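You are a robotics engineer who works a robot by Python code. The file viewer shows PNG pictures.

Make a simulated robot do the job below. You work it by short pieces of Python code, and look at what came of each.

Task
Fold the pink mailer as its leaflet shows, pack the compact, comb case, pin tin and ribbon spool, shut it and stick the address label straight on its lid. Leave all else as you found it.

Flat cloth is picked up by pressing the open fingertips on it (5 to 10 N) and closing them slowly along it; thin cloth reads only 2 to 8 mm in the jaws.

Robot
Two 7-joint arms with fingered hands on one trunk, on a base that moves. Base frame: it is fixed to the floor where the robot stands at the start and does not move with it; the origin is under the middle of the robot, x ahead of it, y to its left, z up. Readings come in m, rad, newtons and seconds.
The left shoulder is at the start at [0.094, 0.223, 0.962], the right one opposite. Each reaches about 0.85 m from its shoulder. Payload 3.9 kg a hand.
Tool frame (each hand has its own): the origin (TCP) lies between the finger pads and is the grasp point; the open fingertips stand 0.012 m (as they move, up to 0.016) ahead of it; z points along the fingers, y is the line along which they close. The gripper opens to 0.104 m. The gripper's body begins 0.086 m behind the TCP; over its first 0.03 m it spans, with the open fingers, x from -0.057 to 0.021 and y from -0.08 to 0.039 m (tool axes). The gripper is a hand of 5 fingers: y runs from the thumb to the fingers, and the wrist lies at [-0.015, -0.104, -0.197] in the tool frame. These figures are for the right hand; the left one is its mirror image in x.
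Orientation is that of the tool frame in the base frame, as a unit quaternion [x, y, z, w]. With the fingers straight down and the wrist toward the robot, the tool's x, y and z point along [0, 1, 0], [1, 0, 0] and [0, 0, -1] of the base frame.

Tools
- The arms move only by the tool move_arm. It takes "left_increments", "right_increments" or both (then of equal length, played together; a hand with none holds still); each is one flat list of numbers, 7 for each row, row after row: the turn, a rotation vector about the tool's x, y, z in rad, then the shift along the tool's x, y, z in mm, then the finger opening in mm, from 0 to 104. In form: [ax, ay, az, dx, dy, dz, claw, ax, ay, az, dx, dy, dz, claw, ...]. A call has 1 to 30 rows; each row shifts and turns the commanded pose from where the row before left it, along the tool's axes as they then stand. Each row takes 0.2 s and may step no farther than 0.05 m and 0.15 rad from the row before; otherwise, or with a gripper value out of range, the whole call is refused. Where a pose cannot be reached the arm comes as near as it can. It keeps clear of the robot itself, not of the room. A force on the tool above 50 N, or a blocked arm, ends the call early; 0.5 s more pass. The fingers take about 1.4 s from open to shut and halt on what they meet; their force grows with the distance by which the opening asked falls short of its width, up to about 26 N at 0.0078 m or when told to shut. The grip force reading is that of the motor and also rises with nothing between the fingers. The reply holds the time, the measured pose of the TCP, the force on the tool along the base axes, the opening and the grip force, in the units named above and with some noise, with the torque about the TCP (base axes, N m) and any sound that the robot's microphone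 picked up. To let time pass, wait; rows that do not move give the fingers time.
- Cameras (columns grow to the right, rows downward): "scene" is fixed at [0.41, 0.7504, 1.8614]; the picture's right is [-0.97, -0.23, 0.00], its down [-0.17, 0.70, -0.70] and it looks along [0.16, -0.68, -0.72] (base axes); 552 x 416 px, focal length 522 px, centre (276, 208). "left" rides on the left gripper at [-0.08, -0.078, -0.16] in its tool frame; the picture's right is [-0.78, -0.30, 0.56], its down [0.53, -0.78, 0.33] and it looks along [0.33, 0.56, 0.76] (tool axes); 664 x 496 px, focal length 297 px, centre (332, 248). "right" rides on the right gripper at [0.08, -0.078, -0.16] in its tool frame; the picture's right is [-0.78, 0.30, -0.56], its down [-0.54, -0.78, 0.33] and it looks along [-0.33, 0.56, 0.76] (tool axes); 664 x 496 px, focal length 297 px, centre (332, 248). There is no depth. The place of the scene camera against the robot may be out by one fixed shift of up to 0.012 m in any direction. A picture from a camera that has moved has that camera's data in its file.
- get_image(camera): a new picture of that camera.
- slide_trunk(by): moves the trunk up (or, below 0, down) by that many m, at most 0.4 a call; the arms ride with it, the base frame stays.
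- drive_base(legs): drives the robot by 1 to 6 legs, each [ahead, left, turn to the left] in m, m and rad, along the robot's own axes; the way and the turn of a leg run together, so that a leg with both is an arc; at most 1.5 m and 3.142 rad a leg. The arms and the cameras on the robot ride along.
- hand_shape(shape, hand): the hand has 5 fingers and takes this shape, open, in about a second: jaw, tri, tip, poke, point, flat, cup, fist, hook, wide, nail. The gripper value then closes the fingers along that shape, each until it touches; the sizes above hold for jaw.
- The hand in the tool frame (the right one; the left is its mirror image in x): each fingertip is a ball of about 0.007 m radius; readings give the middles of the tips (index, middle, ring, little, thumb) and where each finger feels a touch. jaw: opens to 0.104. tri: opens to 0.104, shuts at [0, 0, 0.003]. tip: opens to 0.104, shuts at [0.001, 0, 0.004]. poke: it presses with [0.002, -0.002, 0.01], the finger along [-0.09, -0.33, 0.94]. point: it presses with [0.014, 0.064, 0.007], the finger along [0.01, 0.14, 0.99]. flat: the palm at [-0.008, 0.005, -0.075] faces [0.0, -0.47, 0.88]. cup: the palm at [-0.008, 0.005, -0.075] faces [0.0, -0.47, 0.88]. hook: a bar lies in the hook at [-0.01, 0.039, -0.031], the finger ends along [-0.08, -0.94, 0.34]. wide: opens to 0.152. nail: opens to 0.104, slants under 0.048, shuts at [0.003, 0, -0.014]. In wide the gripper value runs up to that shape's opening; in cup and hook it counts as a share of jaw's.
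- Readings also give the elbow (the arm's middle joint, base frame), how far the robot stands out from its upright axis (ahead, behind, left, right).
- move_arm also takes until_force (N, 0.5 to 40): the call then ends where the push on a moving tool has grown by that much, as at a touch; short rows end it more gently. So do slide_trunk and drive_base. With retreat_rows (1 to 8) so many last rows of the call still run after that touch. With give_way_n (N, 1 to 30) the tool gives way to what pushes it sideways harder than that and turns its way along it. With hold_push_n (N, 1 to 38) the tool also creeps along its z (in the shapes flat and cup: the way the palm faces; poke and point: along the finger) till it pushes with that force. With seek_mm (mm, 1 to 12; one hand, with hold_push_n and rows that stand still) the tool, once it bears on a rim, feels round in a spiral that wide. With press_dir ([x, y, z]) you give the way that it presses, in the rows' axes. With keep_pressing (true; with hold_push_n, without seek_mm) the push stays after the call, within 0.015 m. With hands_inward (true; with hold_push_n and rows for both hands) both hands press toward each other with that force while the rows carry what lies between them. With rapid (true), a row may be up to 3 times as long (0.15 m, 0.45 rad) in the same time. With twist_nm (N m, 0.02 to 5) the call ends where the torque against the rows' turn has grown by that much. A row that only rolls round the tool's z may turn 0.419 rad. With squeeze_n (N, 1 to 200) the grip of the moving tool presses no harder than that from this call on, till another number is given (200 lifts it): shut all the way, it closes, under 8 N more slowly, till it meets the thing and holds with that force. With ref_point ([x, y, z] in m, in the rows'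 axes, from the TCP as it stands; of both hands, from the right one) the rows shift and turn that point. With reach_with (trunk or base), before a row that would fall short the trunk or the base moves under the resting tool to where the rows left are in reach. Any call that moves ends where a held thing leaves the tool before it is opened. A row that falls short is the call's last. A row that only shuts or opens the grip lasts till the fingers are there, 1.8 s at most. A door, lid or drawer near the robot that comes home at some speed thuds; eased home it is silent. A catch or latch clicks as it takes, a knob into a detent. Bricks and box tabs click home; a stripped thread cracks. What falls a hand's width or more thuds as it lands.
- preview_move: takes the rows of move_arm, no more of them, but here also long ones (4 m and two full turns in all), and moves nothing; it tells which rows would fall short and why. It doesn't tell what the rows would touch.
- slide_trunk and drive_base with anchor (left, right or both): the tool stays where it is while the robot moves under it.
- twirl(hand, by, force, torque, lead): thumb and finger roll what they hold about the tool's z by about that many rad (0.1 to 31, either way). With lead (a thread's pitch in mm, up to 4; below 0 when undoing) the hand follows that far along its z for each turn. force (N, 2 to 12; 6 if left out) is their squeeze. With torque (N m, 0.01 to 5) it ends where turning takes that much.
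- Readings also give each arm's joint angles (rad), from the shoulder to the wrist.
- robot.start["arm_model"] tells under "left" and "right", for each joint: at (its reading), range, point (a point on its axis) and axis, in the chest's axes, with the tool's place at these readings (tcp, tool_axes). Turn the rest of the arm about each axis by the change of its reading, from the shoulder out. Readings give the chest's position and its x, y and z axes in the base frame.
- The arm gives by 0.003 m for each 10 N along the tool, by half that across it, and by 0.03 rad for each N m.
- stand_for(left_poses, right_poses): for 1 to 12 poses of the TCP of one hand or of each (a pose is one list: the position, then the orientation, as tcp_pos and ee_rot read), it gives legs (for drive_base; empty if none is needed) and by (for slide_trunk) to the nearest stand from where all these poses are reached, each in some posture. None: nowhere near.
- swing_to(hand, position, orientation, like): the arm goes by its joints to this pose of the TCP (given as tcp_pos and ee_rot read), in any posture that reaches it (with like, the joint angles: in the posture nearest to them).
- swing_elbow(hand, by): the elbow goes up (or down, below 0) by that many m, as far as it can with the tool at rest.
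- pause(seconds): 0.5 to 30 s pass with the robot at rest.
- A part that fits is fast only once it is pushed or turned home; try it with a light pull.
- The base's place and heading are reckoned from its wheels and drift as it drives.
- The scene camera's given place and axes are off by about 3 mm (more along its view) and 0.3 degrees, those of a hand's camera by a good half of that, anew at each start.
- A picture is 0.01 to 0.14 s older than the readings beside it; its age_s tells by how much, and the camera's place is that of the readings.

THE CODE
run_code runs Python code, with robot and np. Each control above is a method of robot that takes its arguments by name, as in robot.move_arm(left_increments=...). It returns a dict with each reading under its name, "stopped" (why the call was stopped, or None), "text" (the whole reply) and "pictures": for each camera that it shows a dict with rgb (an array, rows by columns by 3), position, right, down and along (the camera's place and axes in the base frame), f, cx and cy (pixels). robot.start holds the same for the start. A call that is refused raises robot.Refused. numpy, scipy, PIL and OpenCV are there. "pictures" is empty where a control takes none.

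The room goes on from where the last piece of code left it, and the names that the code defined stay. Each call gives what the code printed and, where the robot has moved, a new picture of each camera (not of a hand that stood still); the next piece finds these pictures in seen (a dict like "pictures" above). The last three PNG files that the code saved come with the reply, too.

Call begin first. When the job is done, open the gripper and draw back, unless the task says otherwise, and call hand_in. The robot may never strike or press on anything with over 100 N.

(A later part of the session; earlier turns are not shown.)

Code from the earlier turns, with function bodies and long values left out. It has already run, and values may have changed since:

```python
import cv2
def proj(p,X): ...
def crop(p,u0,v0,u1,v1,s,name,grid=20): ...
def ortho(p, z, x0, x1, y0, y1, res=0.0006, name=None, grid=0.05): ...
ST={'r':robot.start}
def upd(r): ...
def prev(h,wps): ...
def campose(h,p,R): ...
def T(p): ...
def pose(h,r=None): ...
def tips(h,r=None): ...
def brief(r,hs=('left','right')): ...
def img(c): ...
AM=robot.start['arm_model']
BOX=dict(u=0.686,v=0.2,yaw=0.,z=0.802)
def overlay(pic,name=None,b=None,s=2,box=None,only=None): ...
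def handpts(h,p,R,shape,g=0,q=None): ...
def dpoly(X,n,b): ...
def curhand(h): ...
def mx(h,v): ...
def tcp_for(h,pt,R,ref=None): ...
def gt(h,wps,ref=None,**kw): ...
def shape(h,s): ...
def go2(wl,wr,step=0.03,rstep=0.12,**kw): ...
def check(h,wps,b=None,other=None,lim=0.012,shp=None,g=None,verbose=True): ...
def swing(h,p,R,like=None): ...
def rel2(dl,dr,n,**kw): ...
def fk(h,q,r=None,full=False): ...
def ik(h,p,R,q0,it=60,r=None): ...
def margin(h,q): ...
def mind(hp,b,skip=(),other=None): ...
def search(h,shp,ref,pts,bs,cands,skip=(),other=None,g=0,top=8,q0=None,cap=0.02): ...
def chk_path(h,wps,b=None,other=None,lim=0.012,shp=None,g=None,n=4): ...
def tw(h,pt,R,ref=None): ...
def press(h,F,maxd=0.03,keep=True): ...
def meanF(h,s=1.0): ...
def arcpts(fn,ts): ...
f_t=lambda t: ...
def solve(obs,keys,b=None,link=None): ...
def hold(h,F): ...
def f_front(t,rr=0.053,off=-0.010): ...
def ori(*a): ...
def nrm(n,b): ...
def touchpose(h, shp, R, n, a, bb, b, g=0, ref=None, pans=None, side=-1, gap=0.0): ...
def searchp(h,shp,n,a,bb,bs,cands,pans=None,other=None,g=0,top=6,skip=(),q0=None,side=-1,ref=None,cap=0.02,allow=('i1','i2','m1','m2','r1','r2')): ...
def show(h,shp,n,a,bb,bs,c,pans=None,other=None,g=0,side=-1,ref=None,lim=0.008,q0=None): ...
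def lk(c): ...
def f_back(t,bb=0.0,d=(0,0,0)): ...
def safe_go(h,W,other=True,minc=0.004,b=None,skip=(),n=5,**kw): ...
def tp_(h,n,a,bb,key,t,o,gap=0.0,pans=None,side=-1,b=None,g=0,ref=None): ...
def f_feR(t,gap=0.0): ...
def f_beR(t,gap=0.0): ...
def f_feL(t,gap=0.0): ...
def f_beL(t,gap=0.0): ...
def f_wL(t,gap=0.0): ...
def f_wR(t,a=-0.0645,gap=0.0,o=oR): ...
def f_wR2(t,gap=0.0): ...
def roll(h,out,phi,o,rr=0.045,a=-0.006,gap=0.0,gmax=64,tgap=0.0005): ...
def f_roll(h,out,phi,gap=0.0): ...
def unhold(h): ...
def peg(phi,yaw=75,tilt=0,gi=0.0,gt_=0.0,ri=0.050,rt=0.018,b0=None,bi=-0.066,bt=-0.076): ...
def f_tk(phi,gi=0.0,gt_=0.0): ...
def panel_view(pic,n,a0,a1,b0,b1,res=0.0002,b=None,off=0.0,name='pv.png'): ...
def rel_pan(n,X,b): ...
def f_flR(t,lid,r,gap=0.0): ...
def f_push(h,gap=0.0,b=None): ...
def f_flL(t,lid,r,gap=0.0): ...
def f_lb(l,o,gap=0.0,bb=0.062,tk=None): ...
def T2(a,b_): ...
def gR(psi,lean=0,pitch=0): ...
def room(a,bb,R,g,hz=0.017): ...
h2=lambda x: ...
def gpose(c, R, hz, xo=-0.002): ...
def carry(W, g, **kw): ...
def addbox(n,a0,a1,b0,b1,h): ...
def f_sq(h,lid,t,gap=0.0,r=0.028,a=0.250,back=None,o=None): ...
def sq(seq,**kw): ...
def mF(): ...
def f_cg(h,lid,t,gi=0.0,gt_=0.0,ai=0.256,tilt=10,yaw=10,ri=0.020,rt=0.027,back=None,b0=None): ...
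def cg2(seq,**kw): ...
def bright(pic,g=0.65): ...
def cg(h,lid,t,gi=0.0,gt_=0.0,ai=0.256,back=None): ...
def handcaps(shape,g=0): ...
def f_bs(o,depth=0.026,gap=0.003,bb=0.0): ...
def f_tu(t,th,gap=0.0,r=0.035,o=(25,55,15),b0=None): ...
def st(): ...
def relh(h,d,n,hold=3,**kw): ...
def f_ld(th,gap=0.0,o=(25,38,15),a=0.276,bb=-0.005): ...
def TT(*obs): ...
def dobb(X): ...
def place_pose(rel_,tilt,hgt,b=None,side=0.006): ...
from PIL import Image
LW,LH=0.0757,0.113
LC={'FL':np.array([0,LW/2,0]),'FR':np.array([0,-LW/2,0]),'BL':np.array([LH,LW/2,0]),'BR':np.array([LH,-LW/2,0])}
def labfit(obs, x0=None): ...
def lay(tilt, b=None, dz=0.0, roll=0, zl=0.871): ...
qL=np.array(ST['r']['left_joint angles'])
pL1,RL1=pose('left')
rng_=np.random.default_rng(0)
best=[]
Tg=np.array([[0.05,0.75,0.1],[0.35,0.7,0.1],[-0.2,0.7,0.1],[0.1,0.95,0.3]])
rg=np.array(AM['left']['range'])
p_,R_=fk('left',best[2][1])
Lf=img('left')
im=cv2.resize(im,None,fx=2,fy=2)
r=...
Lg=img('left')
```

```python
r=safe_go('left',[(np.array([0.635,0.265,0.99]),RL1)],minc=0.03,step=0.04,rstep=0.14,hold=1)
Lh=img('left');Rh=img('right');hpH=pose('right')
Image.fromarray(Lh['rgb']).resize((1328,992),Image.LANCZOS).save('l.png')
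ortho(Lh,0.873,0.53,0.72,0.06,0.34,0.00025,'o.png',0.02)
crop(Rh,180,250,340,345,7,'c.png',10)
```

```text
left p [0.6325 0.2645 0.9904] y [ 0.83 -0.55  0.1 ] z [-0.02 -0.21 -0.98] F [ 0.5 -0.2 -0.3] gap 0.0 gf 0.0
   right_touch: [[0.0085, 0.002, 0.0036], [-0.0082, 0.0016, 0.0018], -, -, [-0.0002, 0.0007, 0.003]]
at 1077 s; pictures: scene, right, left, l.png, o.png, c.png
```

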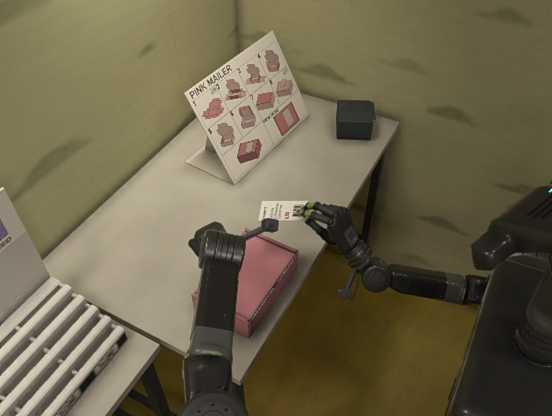

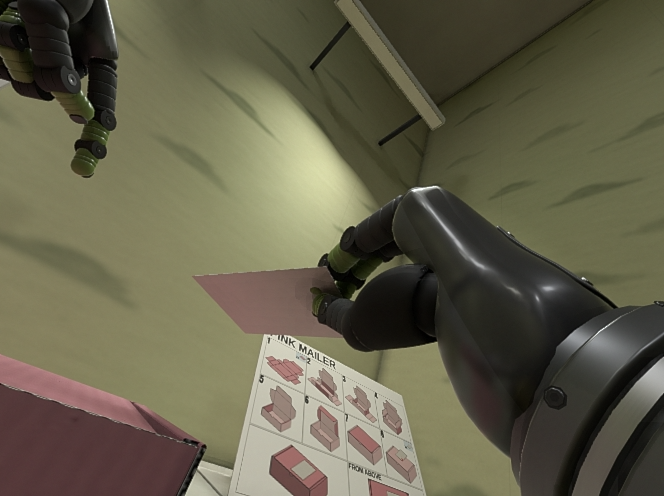

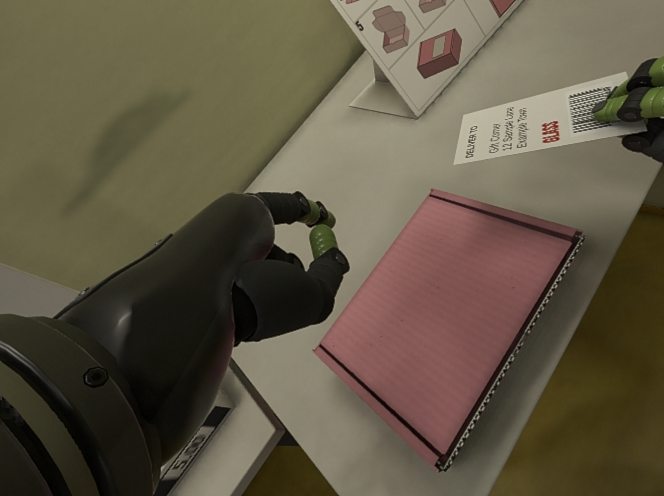

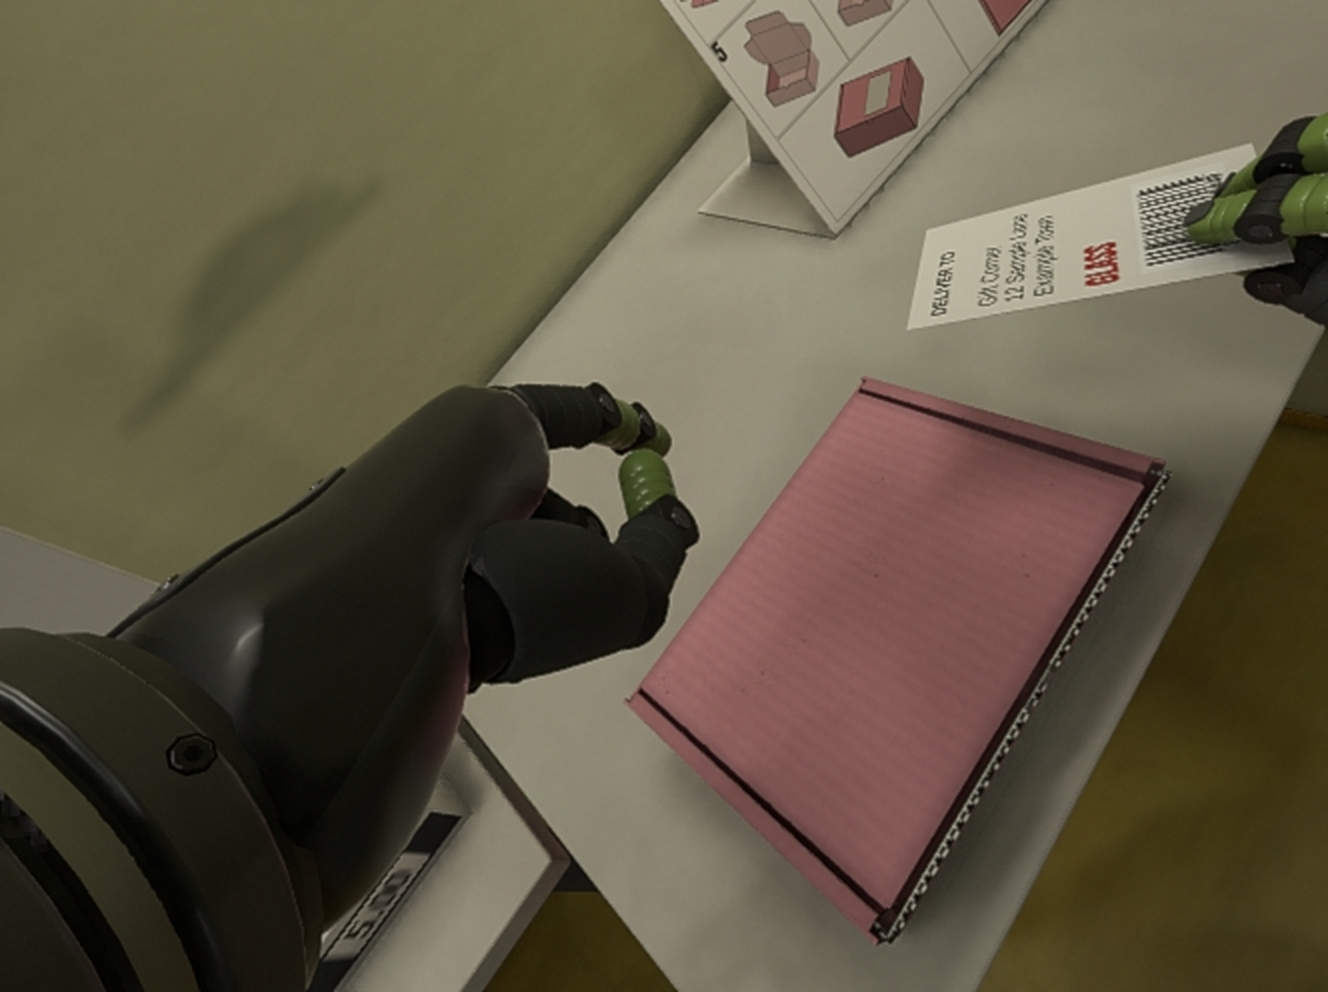

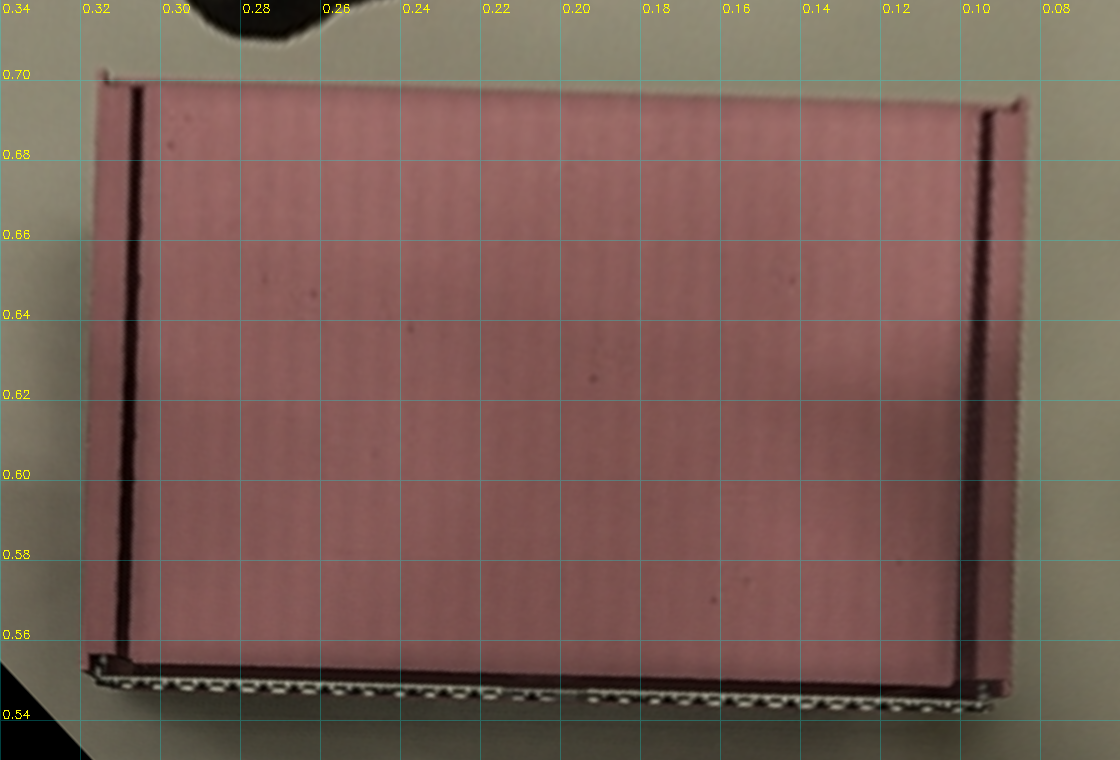

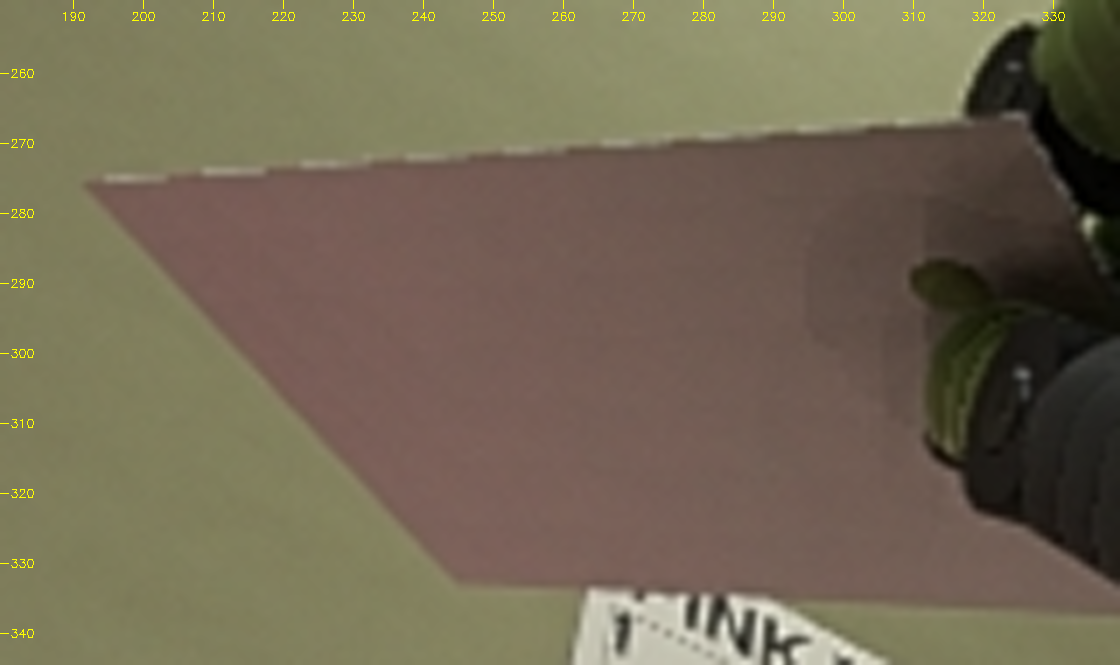

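```python
BOX.update(u=0.624,v=0.2016,yaw=-1.6)
crop(Lh,440,60,664,180,6,'c.png',10)
obsH=[(Rh,hpH,'BL',191.3,275.7),(Rh,hpH,'BR',245,332.7),(Rh,hpH,'FL',326,266),(Lh,hpH,'BL',453.5,164.3),(Lh,hpH,'BR',463,114.7),(Lh,hpH,'FR',626,72),(Lh,hpH,'FL',647,131.5)]
LP,LR=labfit(obsH);print(LP)
labfit(obsH[3:]);labfit(obsH[:3])
for tilt in (17,19,21,23,25):
    p_,R_=lay(tilt);print(tilt,p_.round(4),R_.apply([0,0,1]).round(2),mind(handpts('right',p_,R_,'tri',0),BOX),mind(handpts('right',p_,R_,'tri',14),BOX))
print(proj(Lh,tips('right')))
```

```text
res [-0.9 -0.6 -1.6  0.2 -3.5  1.5  0.7 -0.8  1.1 -0.8  0.6 -0.3  1.4 -1.9] dp mm [-1.9  3.2  0.9] drot deg (label axes) [ 8.6  4.4 -2. ]
[-0.0122  0.0027 -0.0027]
res [-0.2  0.4  0.3 -0.4 -0.2  0.2  0.1 -0.2] dp mm [-0.7  3.3  1. ] drot deg (label axes) [ 8.1  4.4 -2.1]
res [-0. -0. -0.  0. -0. -0.] dp mm [-2.9  4.8 -0.7] drot deg (label axes) [ 7.8  5.4 -1.9]
17 [0.5794 0.1917 0.8983] [ 0.85 -0.51 -0.12] (np.float64(-0.0003502457227965907), 'front/t1') (np.float64(-0.005048163308911943), 'front/t1')
19 [0.5804 0.1916 0.9018] [ 0.85 -0.51 -0.15] (np.float64(0.003921332190026173), 'front/t1') (np.float64(-0.0007967704181816009), 'front/t1')
21 [0.5816 0.1916 0.9052] [ 0.84 -0.51 -0.18] (np.float64(0.007480087148160227), 'front/t0') (np.float64(0.003747238488137997), 'front/t1')
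23 [0.5828 0.1916 0.9087] [ 0.83 -0.51 -0.2 ] (np.float64(0.010982865657944773), 'front/t0') (np.float64(0.008378634951732184), 'front/t1')
25 [0.5842 0.1915 0.912 ] [ 0.83 -0.51 -0.23] (np.float64(0.014883830720475732), 'front/t0') (np.float64(0.012423399148734443), 'front/t0')
[[607.5132 112.2004]
 [625.3569  95.7098]
 [788.324  105.9542]
 [810.4773  95.4133]
 [613.2599 118.4   ]]
at 1077 s; pictures: c.png
```

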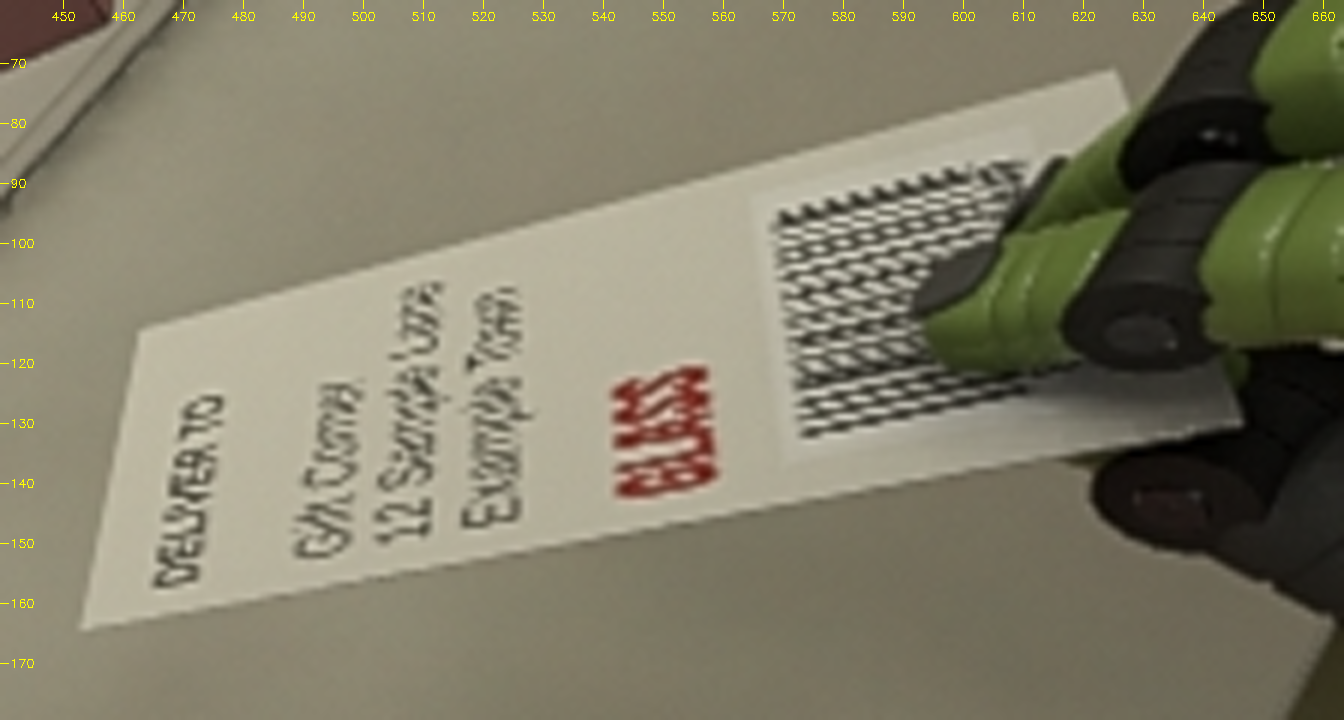

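```python
TILT=21
pR_,RR_=lay(TILT)
qR,e=ik('right',pR_,RR_,ST['r']['right_joint angles'],it=200);print(qR.round(2),e,fk('right',qR,full=True)[2][3].round(3))
oR=handpts('right',pR_,RR_,'tri',14,qR)
def labpts(hp,n=(16,11)):
    a,b_=np.meshgrid(np.linspace(0,LH,n[0]),np.linspace(-LW/2,LW/2,n[1]))
    return hp[0]+hp[1].apply(LP+LR.apply(np.c_[a.ravel(),b_.ravel(),0*a.ravel()]))
XL=labpts((pR_,RR_),(40,28))
Rl=RR_*LR;pin=pR_+RR_.apply(LP)+Rl.apply([LH-0.011,0,0.008]);print(pin)
tipL=np.array([-0.0135,0.0633,0.0])
view=np.array([pR_+RR_.apply(LP+LR.apply(LC[k])) for k in LC]+[[0.696,0.084,0.873],[0.546,0.088,0.873]])
qL=np.array(ST['r']['left_joint angles']);res=[]
for yaw in range(-120,31,15):
  for pit in(-20,-10,0,10,20,30):
    for rol in(-30,-15,0,15,30):
        R_=ori(yaw,pit,rol);p_=pin-R_.apply(tipL)
        c=campose('left',p_,R_);uv=proj(c,view)
        vis=((uv[:,0]>345)&(uv[:,0]<660)&(uv[:,1]>5)&(uv[:,1]<490)).sum()
        q,e=ik('left',p_,R_,qL,it=60)
        if e>0.002: continue
        hp=handpts('left',p_,R_,'point',0,q);m=~np.isin(hp[0],['i2'])
        dl=(np.linalg.norm(hp[1][m][:,None]-XL[None],axis=-1).min(1)-hp[2][m]).min()
        md=mind(hp,BOX,[('*',['i2'])],oR)
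        if dl>0.008 and md[0]>0.012: res.append((vis,round(margin('left',q),2),yaw,pit,rol,round(dl,3),round(md[0],3),md[1],q.round(2),uv[:4].round(0).tolist()))
res.sort(key=lambda x:(-x[0],-x[1]))
print(len(res))
for x in res[:25]: print(x)
```

```text
[ 0.03 -0.15 -0.3   1.7   0.87  0.68 -1.52] 1.6145911966858206e-06 [0.089 0.182 0.822]
[0.6725 0.1802 0.8824]
53
(np.int64(5), np.float64(0.36), 0, -10, 30, np.float64(0.018), np.float64(0.013), 'OTHER/t1', array([ 1.59, -0.04, -1.66,  0.99,  1.38, -1.01,  0.61]), [[397.0, 347.0], [481.0, 221.0], [300.0, 259.0], [352.0, 179.0]])
(np.int64(5), np.float64(0.33), -15, -10, 15, np.float64(0.018), np.float64(0.013), 'OTHER/t1', array([ 1.6 , -0.07, -1.67,  0.96,  1.38, -1.04,  0.6 ]), [[397.0, 349.0], [480.0, 221.0], [302.0, 259.0], [351.0, 178.0]])
(np.int64(5), np.float64(0.31), -30, -10, 0, np.float64(0.018), np.float64(0.012), 'OTHER/t1', array([ 1.61, -0.1 , -1.69,  0.95,  1.36, -1.07,  0.61]), [[396.0, 350.0], [477.0, 220.0], [303.0, 259.0], [351.0, 177.0]])
(np.int64(5), np.float64(0.27), 15, -20, 30, np.float64(0.018), np.float64(0.02), 'lid/i1', array([ 1.59, -0.14, -1.62,  0.83,  1.46, -1.15,  0.79]), [[367.0, 371.0], [472.0, 282.0], [291.0, 248.0], [360.0, 183.0]])
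(np.int64(5), np.float64(0.25), 0, -20, 30, np.float64(0.018), np.float64(0.02), 'lid/i1', array([ 1.58, -0.16, -1.6 ,  0.69,  1.6 , -1.14,  0.37]), [[411.0, 350.0], [488.0, 234.0], [297.0, 257.0], [349.0, 178.0]])
(np.int64(5), np.float64(0.18), 0, -20, 15, np.float64(0.018), np.float64(0.02), 'lid/i1', array([ 1.61, -0.23, -1.64,  0.69,  1.48, -1.22,  0.72]), [[368.0, 371.0], [471.0, 283.0], [293.0, 248.0], [359.0, 180.0]])
(np.int64(5), np.float64(0.17), -15, -20, 15, np.float64(0.018), np.float64(0.02), 'lid/i1', array([ 1.6 , -0.23, -1.63,  0.58,  1.58, -1.2 ,  0.33]), [[411.0, 351.0], [487.0, 234.0], [300.0, 257.0], [348.0, 175.0]])
(np.int64(5), np.float64(0.11), -30, -20, 0, np.float64(0.018), np.float64(0.02), 'lid/i1', array([ 1.62, -0.29, -1.66,  0.54,  1.55, -1.23,  0.32]), [[409.0, 352.0], [484.0, 232.0], [304.0, 257.0], [347.0, 173.0]])
(np.int64(5), np.float64(0.1), -60, -20, -30, np.float64(0.017), np.float64(0.018), 'OTHER/t1', array([ 1.65, -0.3 , -1.74,  0.65,  1.41, -1.24,  0.43]), [[401.0, 354.0], [471.0, 227.0], [311.0, 257.0], [346.0, 170.0]])
(np.int64(5), np.float64(0.09), -45, -20, -15, np.float64(0.017), np.float64(0.02), 'lid/i1', array([ 1.63, -0.31, -1.7 ,  0.56,  1.49, -1.24,  0.36]), [[406.0, 353.0], [479.0, 230.0], [307.0, 257.0], [346.0, 171.0]])
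(np.int64(5), np.float64(0.09), -15, -20, 0, np.float64(0.018), np.float64(0.02), 'lid/i1', array([ 1.63, -0.31, -1.67,  0.58,  1.47, -1.28,  0.66]), [[369.0, 372.0], [468.0, 283.0], [297.0, 248.0], [358.0, 177.0]])
(np.int64(5), np.float64(0.03), -30, -20, -15, np.float64(0.018), np.float64(0.02), 'lid/i1', array([ 1.63, -0.38, -1.7 ,  0.51,  1.43, -1.31,  0.64]), [[367.0, 372.0], [464.0, 283.0], [300.0, 248.0], [357.0, 175.0]])
(np.int64(5), np.float64(0.02), -45, -20, -30, np.float64(0.017), np.float64(0.02), 'lid/i1', array([ 1.59, -0.38, -1.57,  0.56,  1.19, -1.37,  0.67]), [[364.0, 373.0], [457.0, 283.0], [304.0, 249.0], [356.0, 174.0]])
(np.int64(4), np.float64(0.23), 30, -20, 30, np.float64(0.018), np.float64(0.012), 'OTHER/m1', array([ 1.6 , -0.17, -1.64,  0.87,  1.35, -1.2 ,  1.15]), [[321.0, 377.0], [443.0, 324.0], [287.0, 237.0], [369.0, 191.0]])
(np.int64(4), np.float64(0.14), 15, -20, 15, np.float64(0.018), np.float64(0.015), 'OTHER/m1', array([ 1.62, -0.27, -1.65,  0.7 ,  1.4 , -1.27,  1.04]), [[325.0, 378.0], [442.0, 325.0], [289.0, 237.0], [369.0, 188.0]])
(np.int64(4), np.float64(0.02), 0, -20, 0, np.float64(0.018), np.float64(0.017), 'OTHER/m1', array([ 1.62, -0.38, -1.67,  0.51,  1.42, -1.33,  0.93]), [[328.0, 377.0], [439.0, 326.0], [292.0, 237.0], [368.0, 185.0]])
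(np.int64(3), np.float64(0.51), -90, 10, -30, np.float64(0.009), np.float64(0.022), 'lid/i1', array([ 1.42,  0.11, -1.5 ,  0.97,  1.66, -0.73, -0.3 ]), [[449.0, 230.0], [459.0, 113.0], [313.0, 271.0], [338.0, 190.0]])
(np.int64(3), np.float64(0.45), -45, 10, 30, np.float64(0.012), np.float64(0.022), 'lid/i1', array([ 1.41,  0.04, -1.43,  0.81,  1.76, -0.82, -0.76]), [[447.0, 170.0], [421.0, 75.0], [328.0, 272.0], [329.0, 192.0]])
(np.int64(3), np.float64(0.43), -90, 0, -30, np.float64(0.016), np.float64(0.022), 'lid/i1', array([ 1.51,  0.03, -1.56,  0.9 ,  1.59, -0.86, -0.21]), [[452.0, 247.0], [457.0, 112.0], [319.0, 271.0], [334.0, 183.0]])
(np.int64(3), np.float64(0.43), -75, 0, -15, np.float64(0.016), np.float64(0.022), 'lid/i1', array([ 1.51,  0.03, -1.56,  0.9 ,  1.59, -0.86, -0.21]), [[452.0, 247.0], [457.0, 112.0], [319.0, 271.0], [334.0, 183.0]])
(np.int64(3), np.float64(0.43), -60, 0, 0, np.float64(0.016), np.float64(0.022), 'lid/i1', array([ 1.51,  0.03, -1.56,  0.9 ,  1.59, -0.86, -0.21]), [[452.0, 247.0], [457.0, 112.0], [319.0, 271.0], [334.0, 183.0]])
(np.int64(3), np.float64(0.43), -45, 0, 15, np.float64(0.016), np.float64(0.022), 'lid/i1', array([ 1.51,  0.03, -1.56,  0.9 ,  1.59, -0.86, -0.21]), [[452.0, 247.0], [457.0, 112.0], [319.0, 271.0], [334.0, 183.0]])
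(np.int64(3), np.float64(0.43), -30, 0, 30, np.float64(0.016), np.float64(0.022), 'lid/i1', array([ 1.51,  0.03, -1.56,  0.9 ,  1.59, -0.86, -0.21]), [[452.0, 247.0], [457.0, 112.0], [319.0, 271.0], [334.0, 183.0]])
(np.int64(3), np.float64(0.41), -60, 10, 15, np.float64(0.012), np.float64(0.022), 'lid/i1', array([ 1.4 ,  0.03, -1.39,  0.76,  1.81, -0.85, -0.82]), [[451.0, 170.0], [425.0, 79.0], [326.0, 272.0], [329.0, 194.0]])
(np.int64(3), np.float64(0.35), -15, -10, 30, np.float64(0.018), np.float64(0.021), 'lid/i1', array([ 1.56, -0.05, -1.61,  0.85,  1.56, -1.  ,  0.14]), [[439.0, 311.0], [482.0, 170.0], [308.0, 266.0], [341.0, 178.0]])
at 1077 s; pictures: none, as the robot has not moved
```

```python
RP=ori(-55,0,0)
r=safe_go('left',[(pin-RP.apply(tipL)+np.array([0.0,0.0,0.12]),RP)],minc=0.02,step=0.03,rstep=0.14);print(r['left_joint angles'])
W=[(lay(TILT,dz=0.06)[0]+np.array([0,-0.02,0]),lay(TILT)[1]),lay(TILT,dz=0.02),lay(TILT),(lay(TILT)[0]+np.array([-0.05,0.02,0.0]),lay(TILT)[1])]
prev('right',W)
```

```text
left p [0.6467 0.241  1.0031] y [ 0.57 -0.82  0.  ] z [-0. -0. -1.] F [ 0.5  0.2 -0.1] gap 0.0 gf 0.0
   right_touch: [[0.0088, 0.0022, 0.0029], [-0.0089, 0.0009, 0.002], -, -, [-0.0001, 0.0011, 0.0035]]
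[1.695, 0.063, -1.48, 1.019, 1.574, -1.035, 0.0]
every row is in reach
right fingertips at the last pose, as now bent (base frame): [[0.578, 0.077, 0.91], [0.566, 0.065, 0.915], [0.505, 0.101, 0.92], [0.493, 0.096, 0.923], [0.568, 0.072, 0.902]]
at 1078 s; pictures: scene, right, left
```

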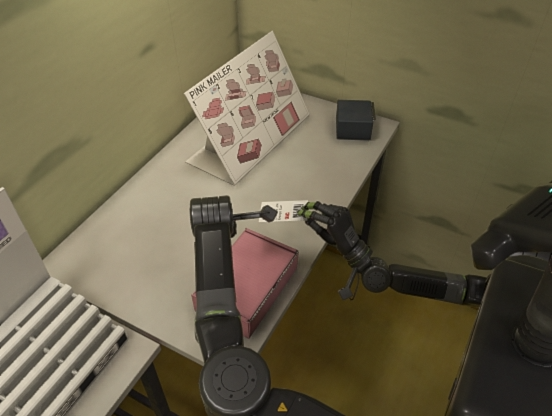

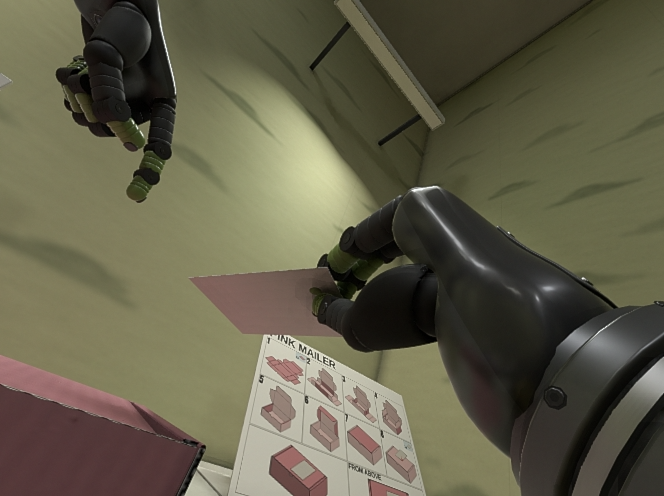

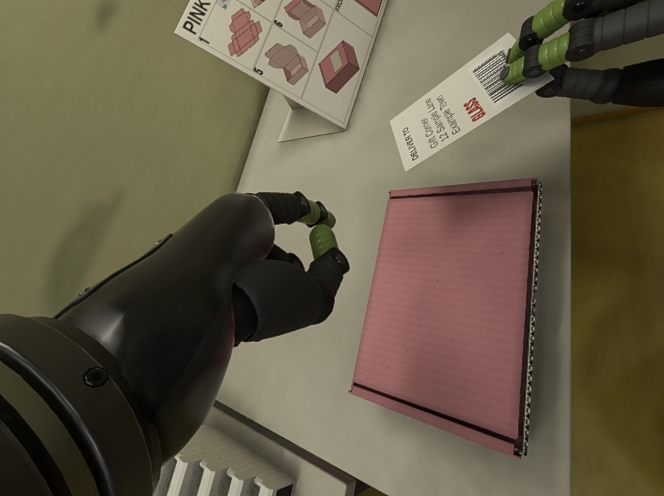

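```python
r=carry([(lay(TILT,dz=0.05)[0]+np.array([0,-0.03,0]),lay(TILT)[1]),lay(TILT,dz=0.02)],0,step=0.015,rstep=0.08,hold=1);print(r['right_touch'],r['right_joint angles'],r['stopped'],T(r['right_elbow']))
Li=img('left');Ri=img('right');hpI=pose('right')
def labc(hp): return np.array([hp[0]+hp[1].apply(LP+LR.apply(LC[k])) for k in LC])
print(list(LC),proj(Li,labc(hpI)).round(1).tolist(),proj(Ri,labc(hpI)).round(1).tolist())
crop(Li,370,170,570,350,6,'c.png',10);crop(Ri,170,240,360,380,6,'d.png',10)
```

```text
worst (np.float64(0.023995089623348294), 'front/t0')
right p [0.5802 0.1928 0.9264] y [0.28 0.14 0.95] z [ 0.84 -0.51 -0.17] F [ 0.4 -0.2 -0.2] gap 0.0006 gf 10.2
   right_touch: [[0.0086, 0.0025, 0.0032], [-0.0088, 0.0011, 0.0032], -, -, [0.0, 0.0003, 0.0029]]
[[0.0086, 0.0025, 0.0032], [-0.0088, 0.0011, 0.0032], None, None, [0.0, 0.0003, 0.0029]] [0.173, 0.138, -0.602, 1.775, 1.346, 0.963, -1.813] None [0.1322 0.0915 0.8213]
['FL', 'FR', 'BL', 'BR'] [[481.7, 307.3], [491.5, 209.5], [373.9, 298.7], [387.3, 229.9]] [[320.3, 269.2], [359.3, 341.6], [189.1, 276.0], [242.1, 333.6]]
at 1081 s; pictures: scene, right, c.png, d.png
```

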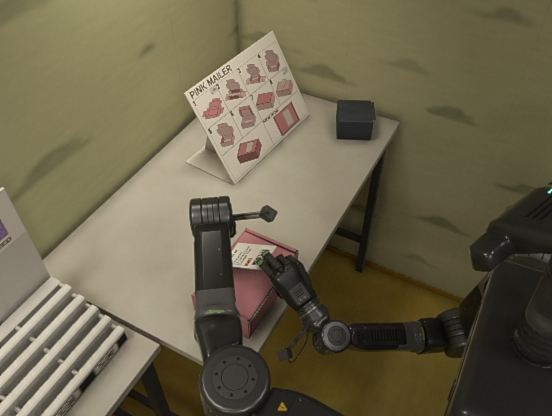

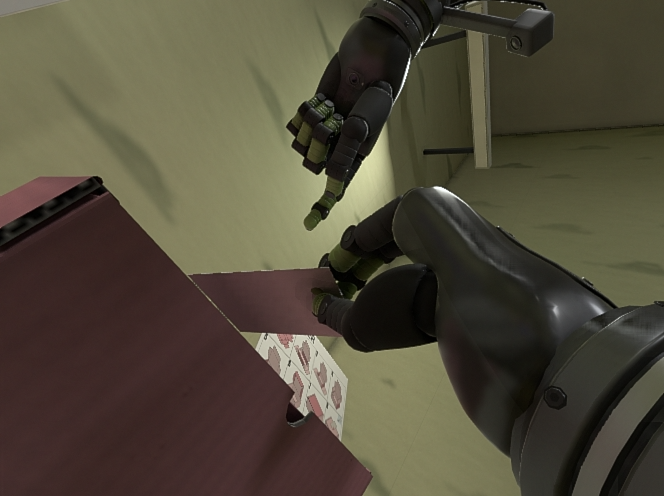

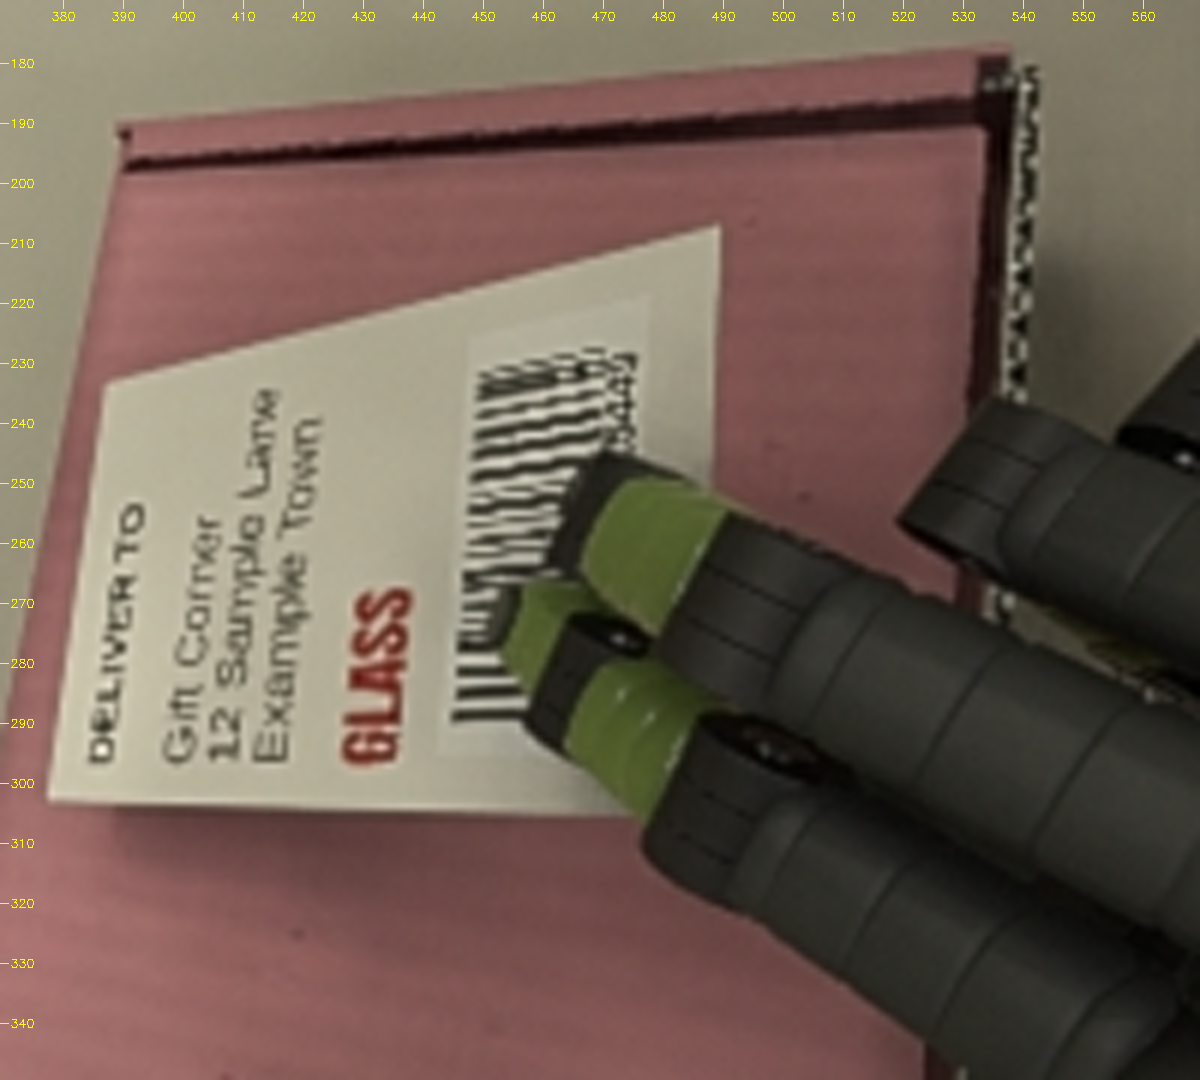

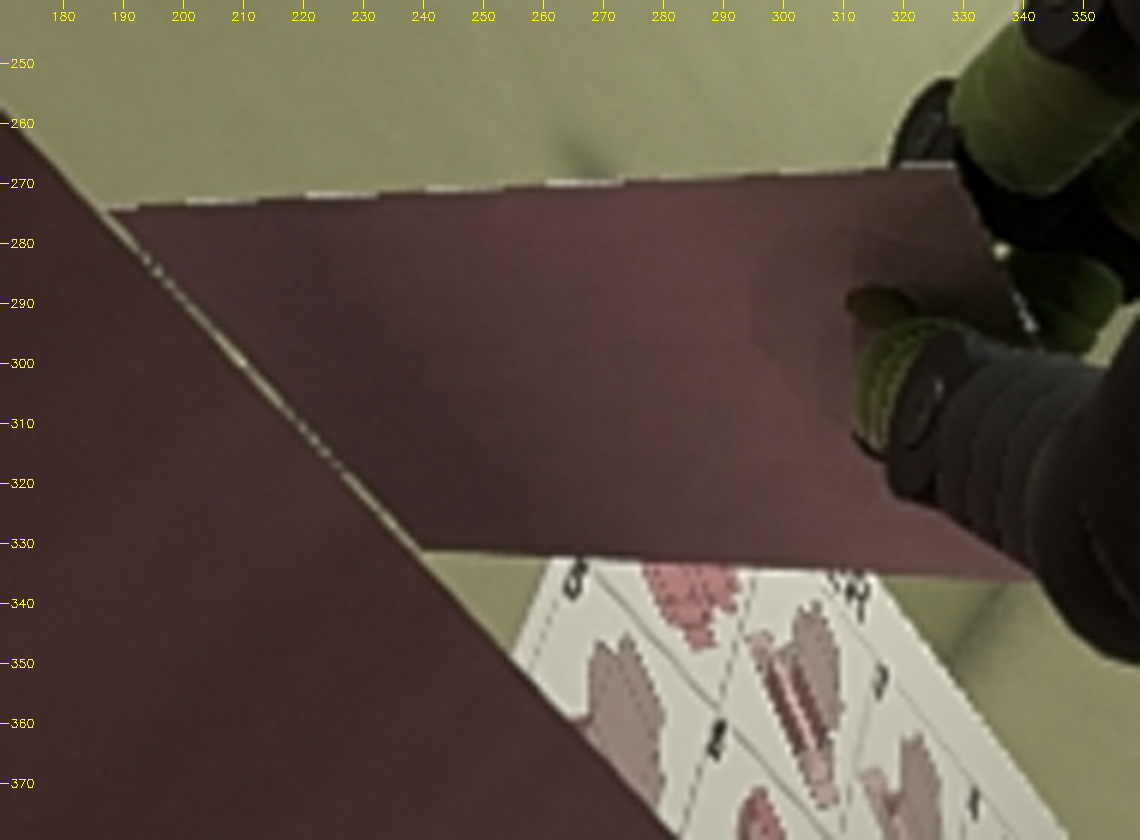

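```python
obsI=[(Ri,hpI,'BL',187.3,274.5),(Ri,hpI,'BR',239.5,331.2),(Ri,hpI,'FL',328.5,266.5),(Li,hpI,'BL',377.2,302.8),(Li,hpI,'BR',387,233.3),(Li,hpI,'FR',489.6,207)]
LP,LR=labfit(obsI);print(LP)
def labrep(hp):
    X=labc(hp);Rl=hp[1]*LR;print(dict(zip(LC,X.round(4).tolist())),'yaw,tilt,roll',Rl.as_euler('ZYX',degrees=True).round(1))
labrep(hpI)
labfit(obsI[3:]);labfit(obsI[:3])
Lp=seen['left'] if 'left' in seen else None
ortho(Li,0.873,0.53,0.72,0.06,0.34,0.00025,'o.png',0.02)
```

```text
res [ 0.3 -0.4  0.5  0.3 -0.6  0.1  0.1  0.6  0.4  0.3 -0.2 -0.5] dp mm [-3.9  6.5 -0.1] drot deg (label axes) [7.6 6.5 0.7]
[-0.0142  0.006  -0.0037]
{'FL': [0.5713, 0.2213, 0.9364], 'FR': [0.573, 0.1457, 0.9366], 'BL': [0.6754, 0.2235, 0.8925], 'BR': [0.6771, 0.1478, 0.8927]} yaw,tilt,roll [ 1.2 22.8 -0.2]
res [ 0.  0. -0.  0. -0. -0.] dp mm [-3.9  3.7  1. ] drot deg (label axes) [7.4 5.5 0.7]
res [ 0. -0. -0.  0. -0.  0.] dp mm [-4.6  7.7  1.2] drot deg (label axes) [7.1 7.2 1.2]
at 1081 s; pictures: o.png
```

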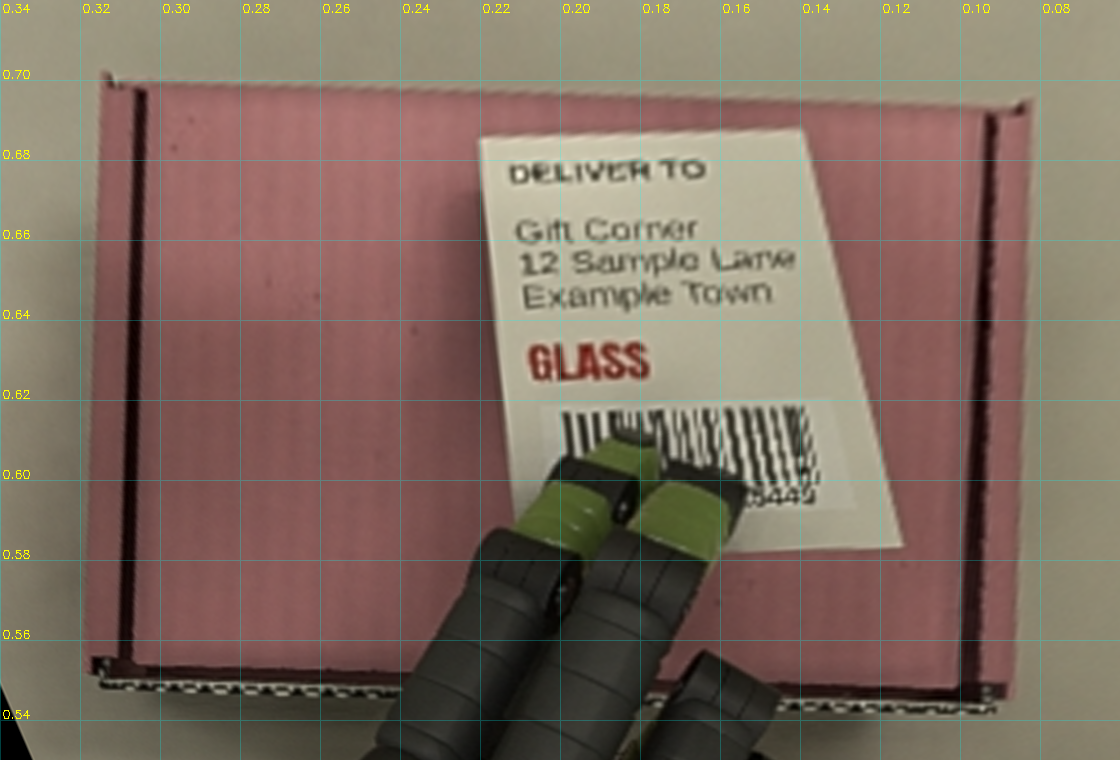

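```python
BOX.update(u=0.6235,v=0.2005,yaw=-1.7)
TILT=22
pR_,RR_=lay(TILT,dz=0.004);print(mind(handpts('right',*lay(TILT,dz=0.001),'tri',0),BOX),mind(handpts('right',*lay(TILT,dz=0.001),'tri',14),BOX))
def pinpt(hp,d=0.012):
    Rl=hp[1]*LR;return hp[0]+hp[1].apply(LP)+Rl.apply([LH-d,0,0.007])
pin=pinpt(lay(TILT,dz=0.001));print(pin)
r=safe_go('left',[(pin-RP.apply(tipL)+np.array([0.0,0.0,0.05]),RP)],minc=0.01,step=0.03)
r=carry([(pR_,RR_)],0,step=0.008,rstep=0.03,hold=1);print(r['stopped'])
Lj=img('left');Rj=img('right');hpJ=pose('right');labrep(hpJ)
print(list(LC),proj(Lj,labc(hpJ)).round(1).tolist(),proj(Rj,labc(hpJ)).round(1).tolist())
crop(Lj,320,130,540,330,5,'c.png',10);crop(Rj,170,240,360,380,6,'d.png',10);ortho(Lj,0.873,0.53,0.72,0.06,0.34,0.00025,'o.png',0.02)
```

```text
(np.float64(0.003371779951469693), 'front/t0') (np.float64(0.0015093043893321806), 'front/t0')
[0.6709 0.1791 0.883 ]
left p [0.6448 0.2388 0.9328] y [ 0.57 -0.82 -0.01] z [-0.  0. -1.] F [ 0.3 -0.  -0.6] gap 0.0 gf 0.1
   right_touch: [[0.0075, 0.0027, 0.0035], [-0.0082, 0.0003, 0.0029], -, -, [0.0002, 0.0011, 0.0028]]
worst (np.float64(0.005680222032947008), 'front/t0')
right p [0.5832 0.1895 0.9083] y [0.27 0.12 0.95] z [ 0.82 -0.55 -0.16] F [-0.2 -0.7 -0.4] gap 0.0006 gf 10.3
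   right_touch: [[0.0086, 0.002, 0.0031], [-0.0091, 0.0012, 0.0036], -, -, [0.0, 0.001, 0.003]]
None
{'FL': [0.5756, 0.2183, 0.9184], 'FR': [0.5737, 0.1426, 0.9181], 'BL': [0.6801, 0.2158, 0.8753], 'BR': [0.6782, 0.1401, 0.8751]} yaw,tilt,roll [-1.4 22.4  0.2]
['FL', 'FR', 'BL', 'BR'] [[461.5, 285.5], [474.8, 169.1], [347.6, 284.3], [363.9, 207.1]] [[330.8, 265.9], [363.4, 336.8], [188.5, 273.4], [240.7, 331.2]]
at 1083 s; pictures: scene, right, left, c.png, d.png, o.png
```

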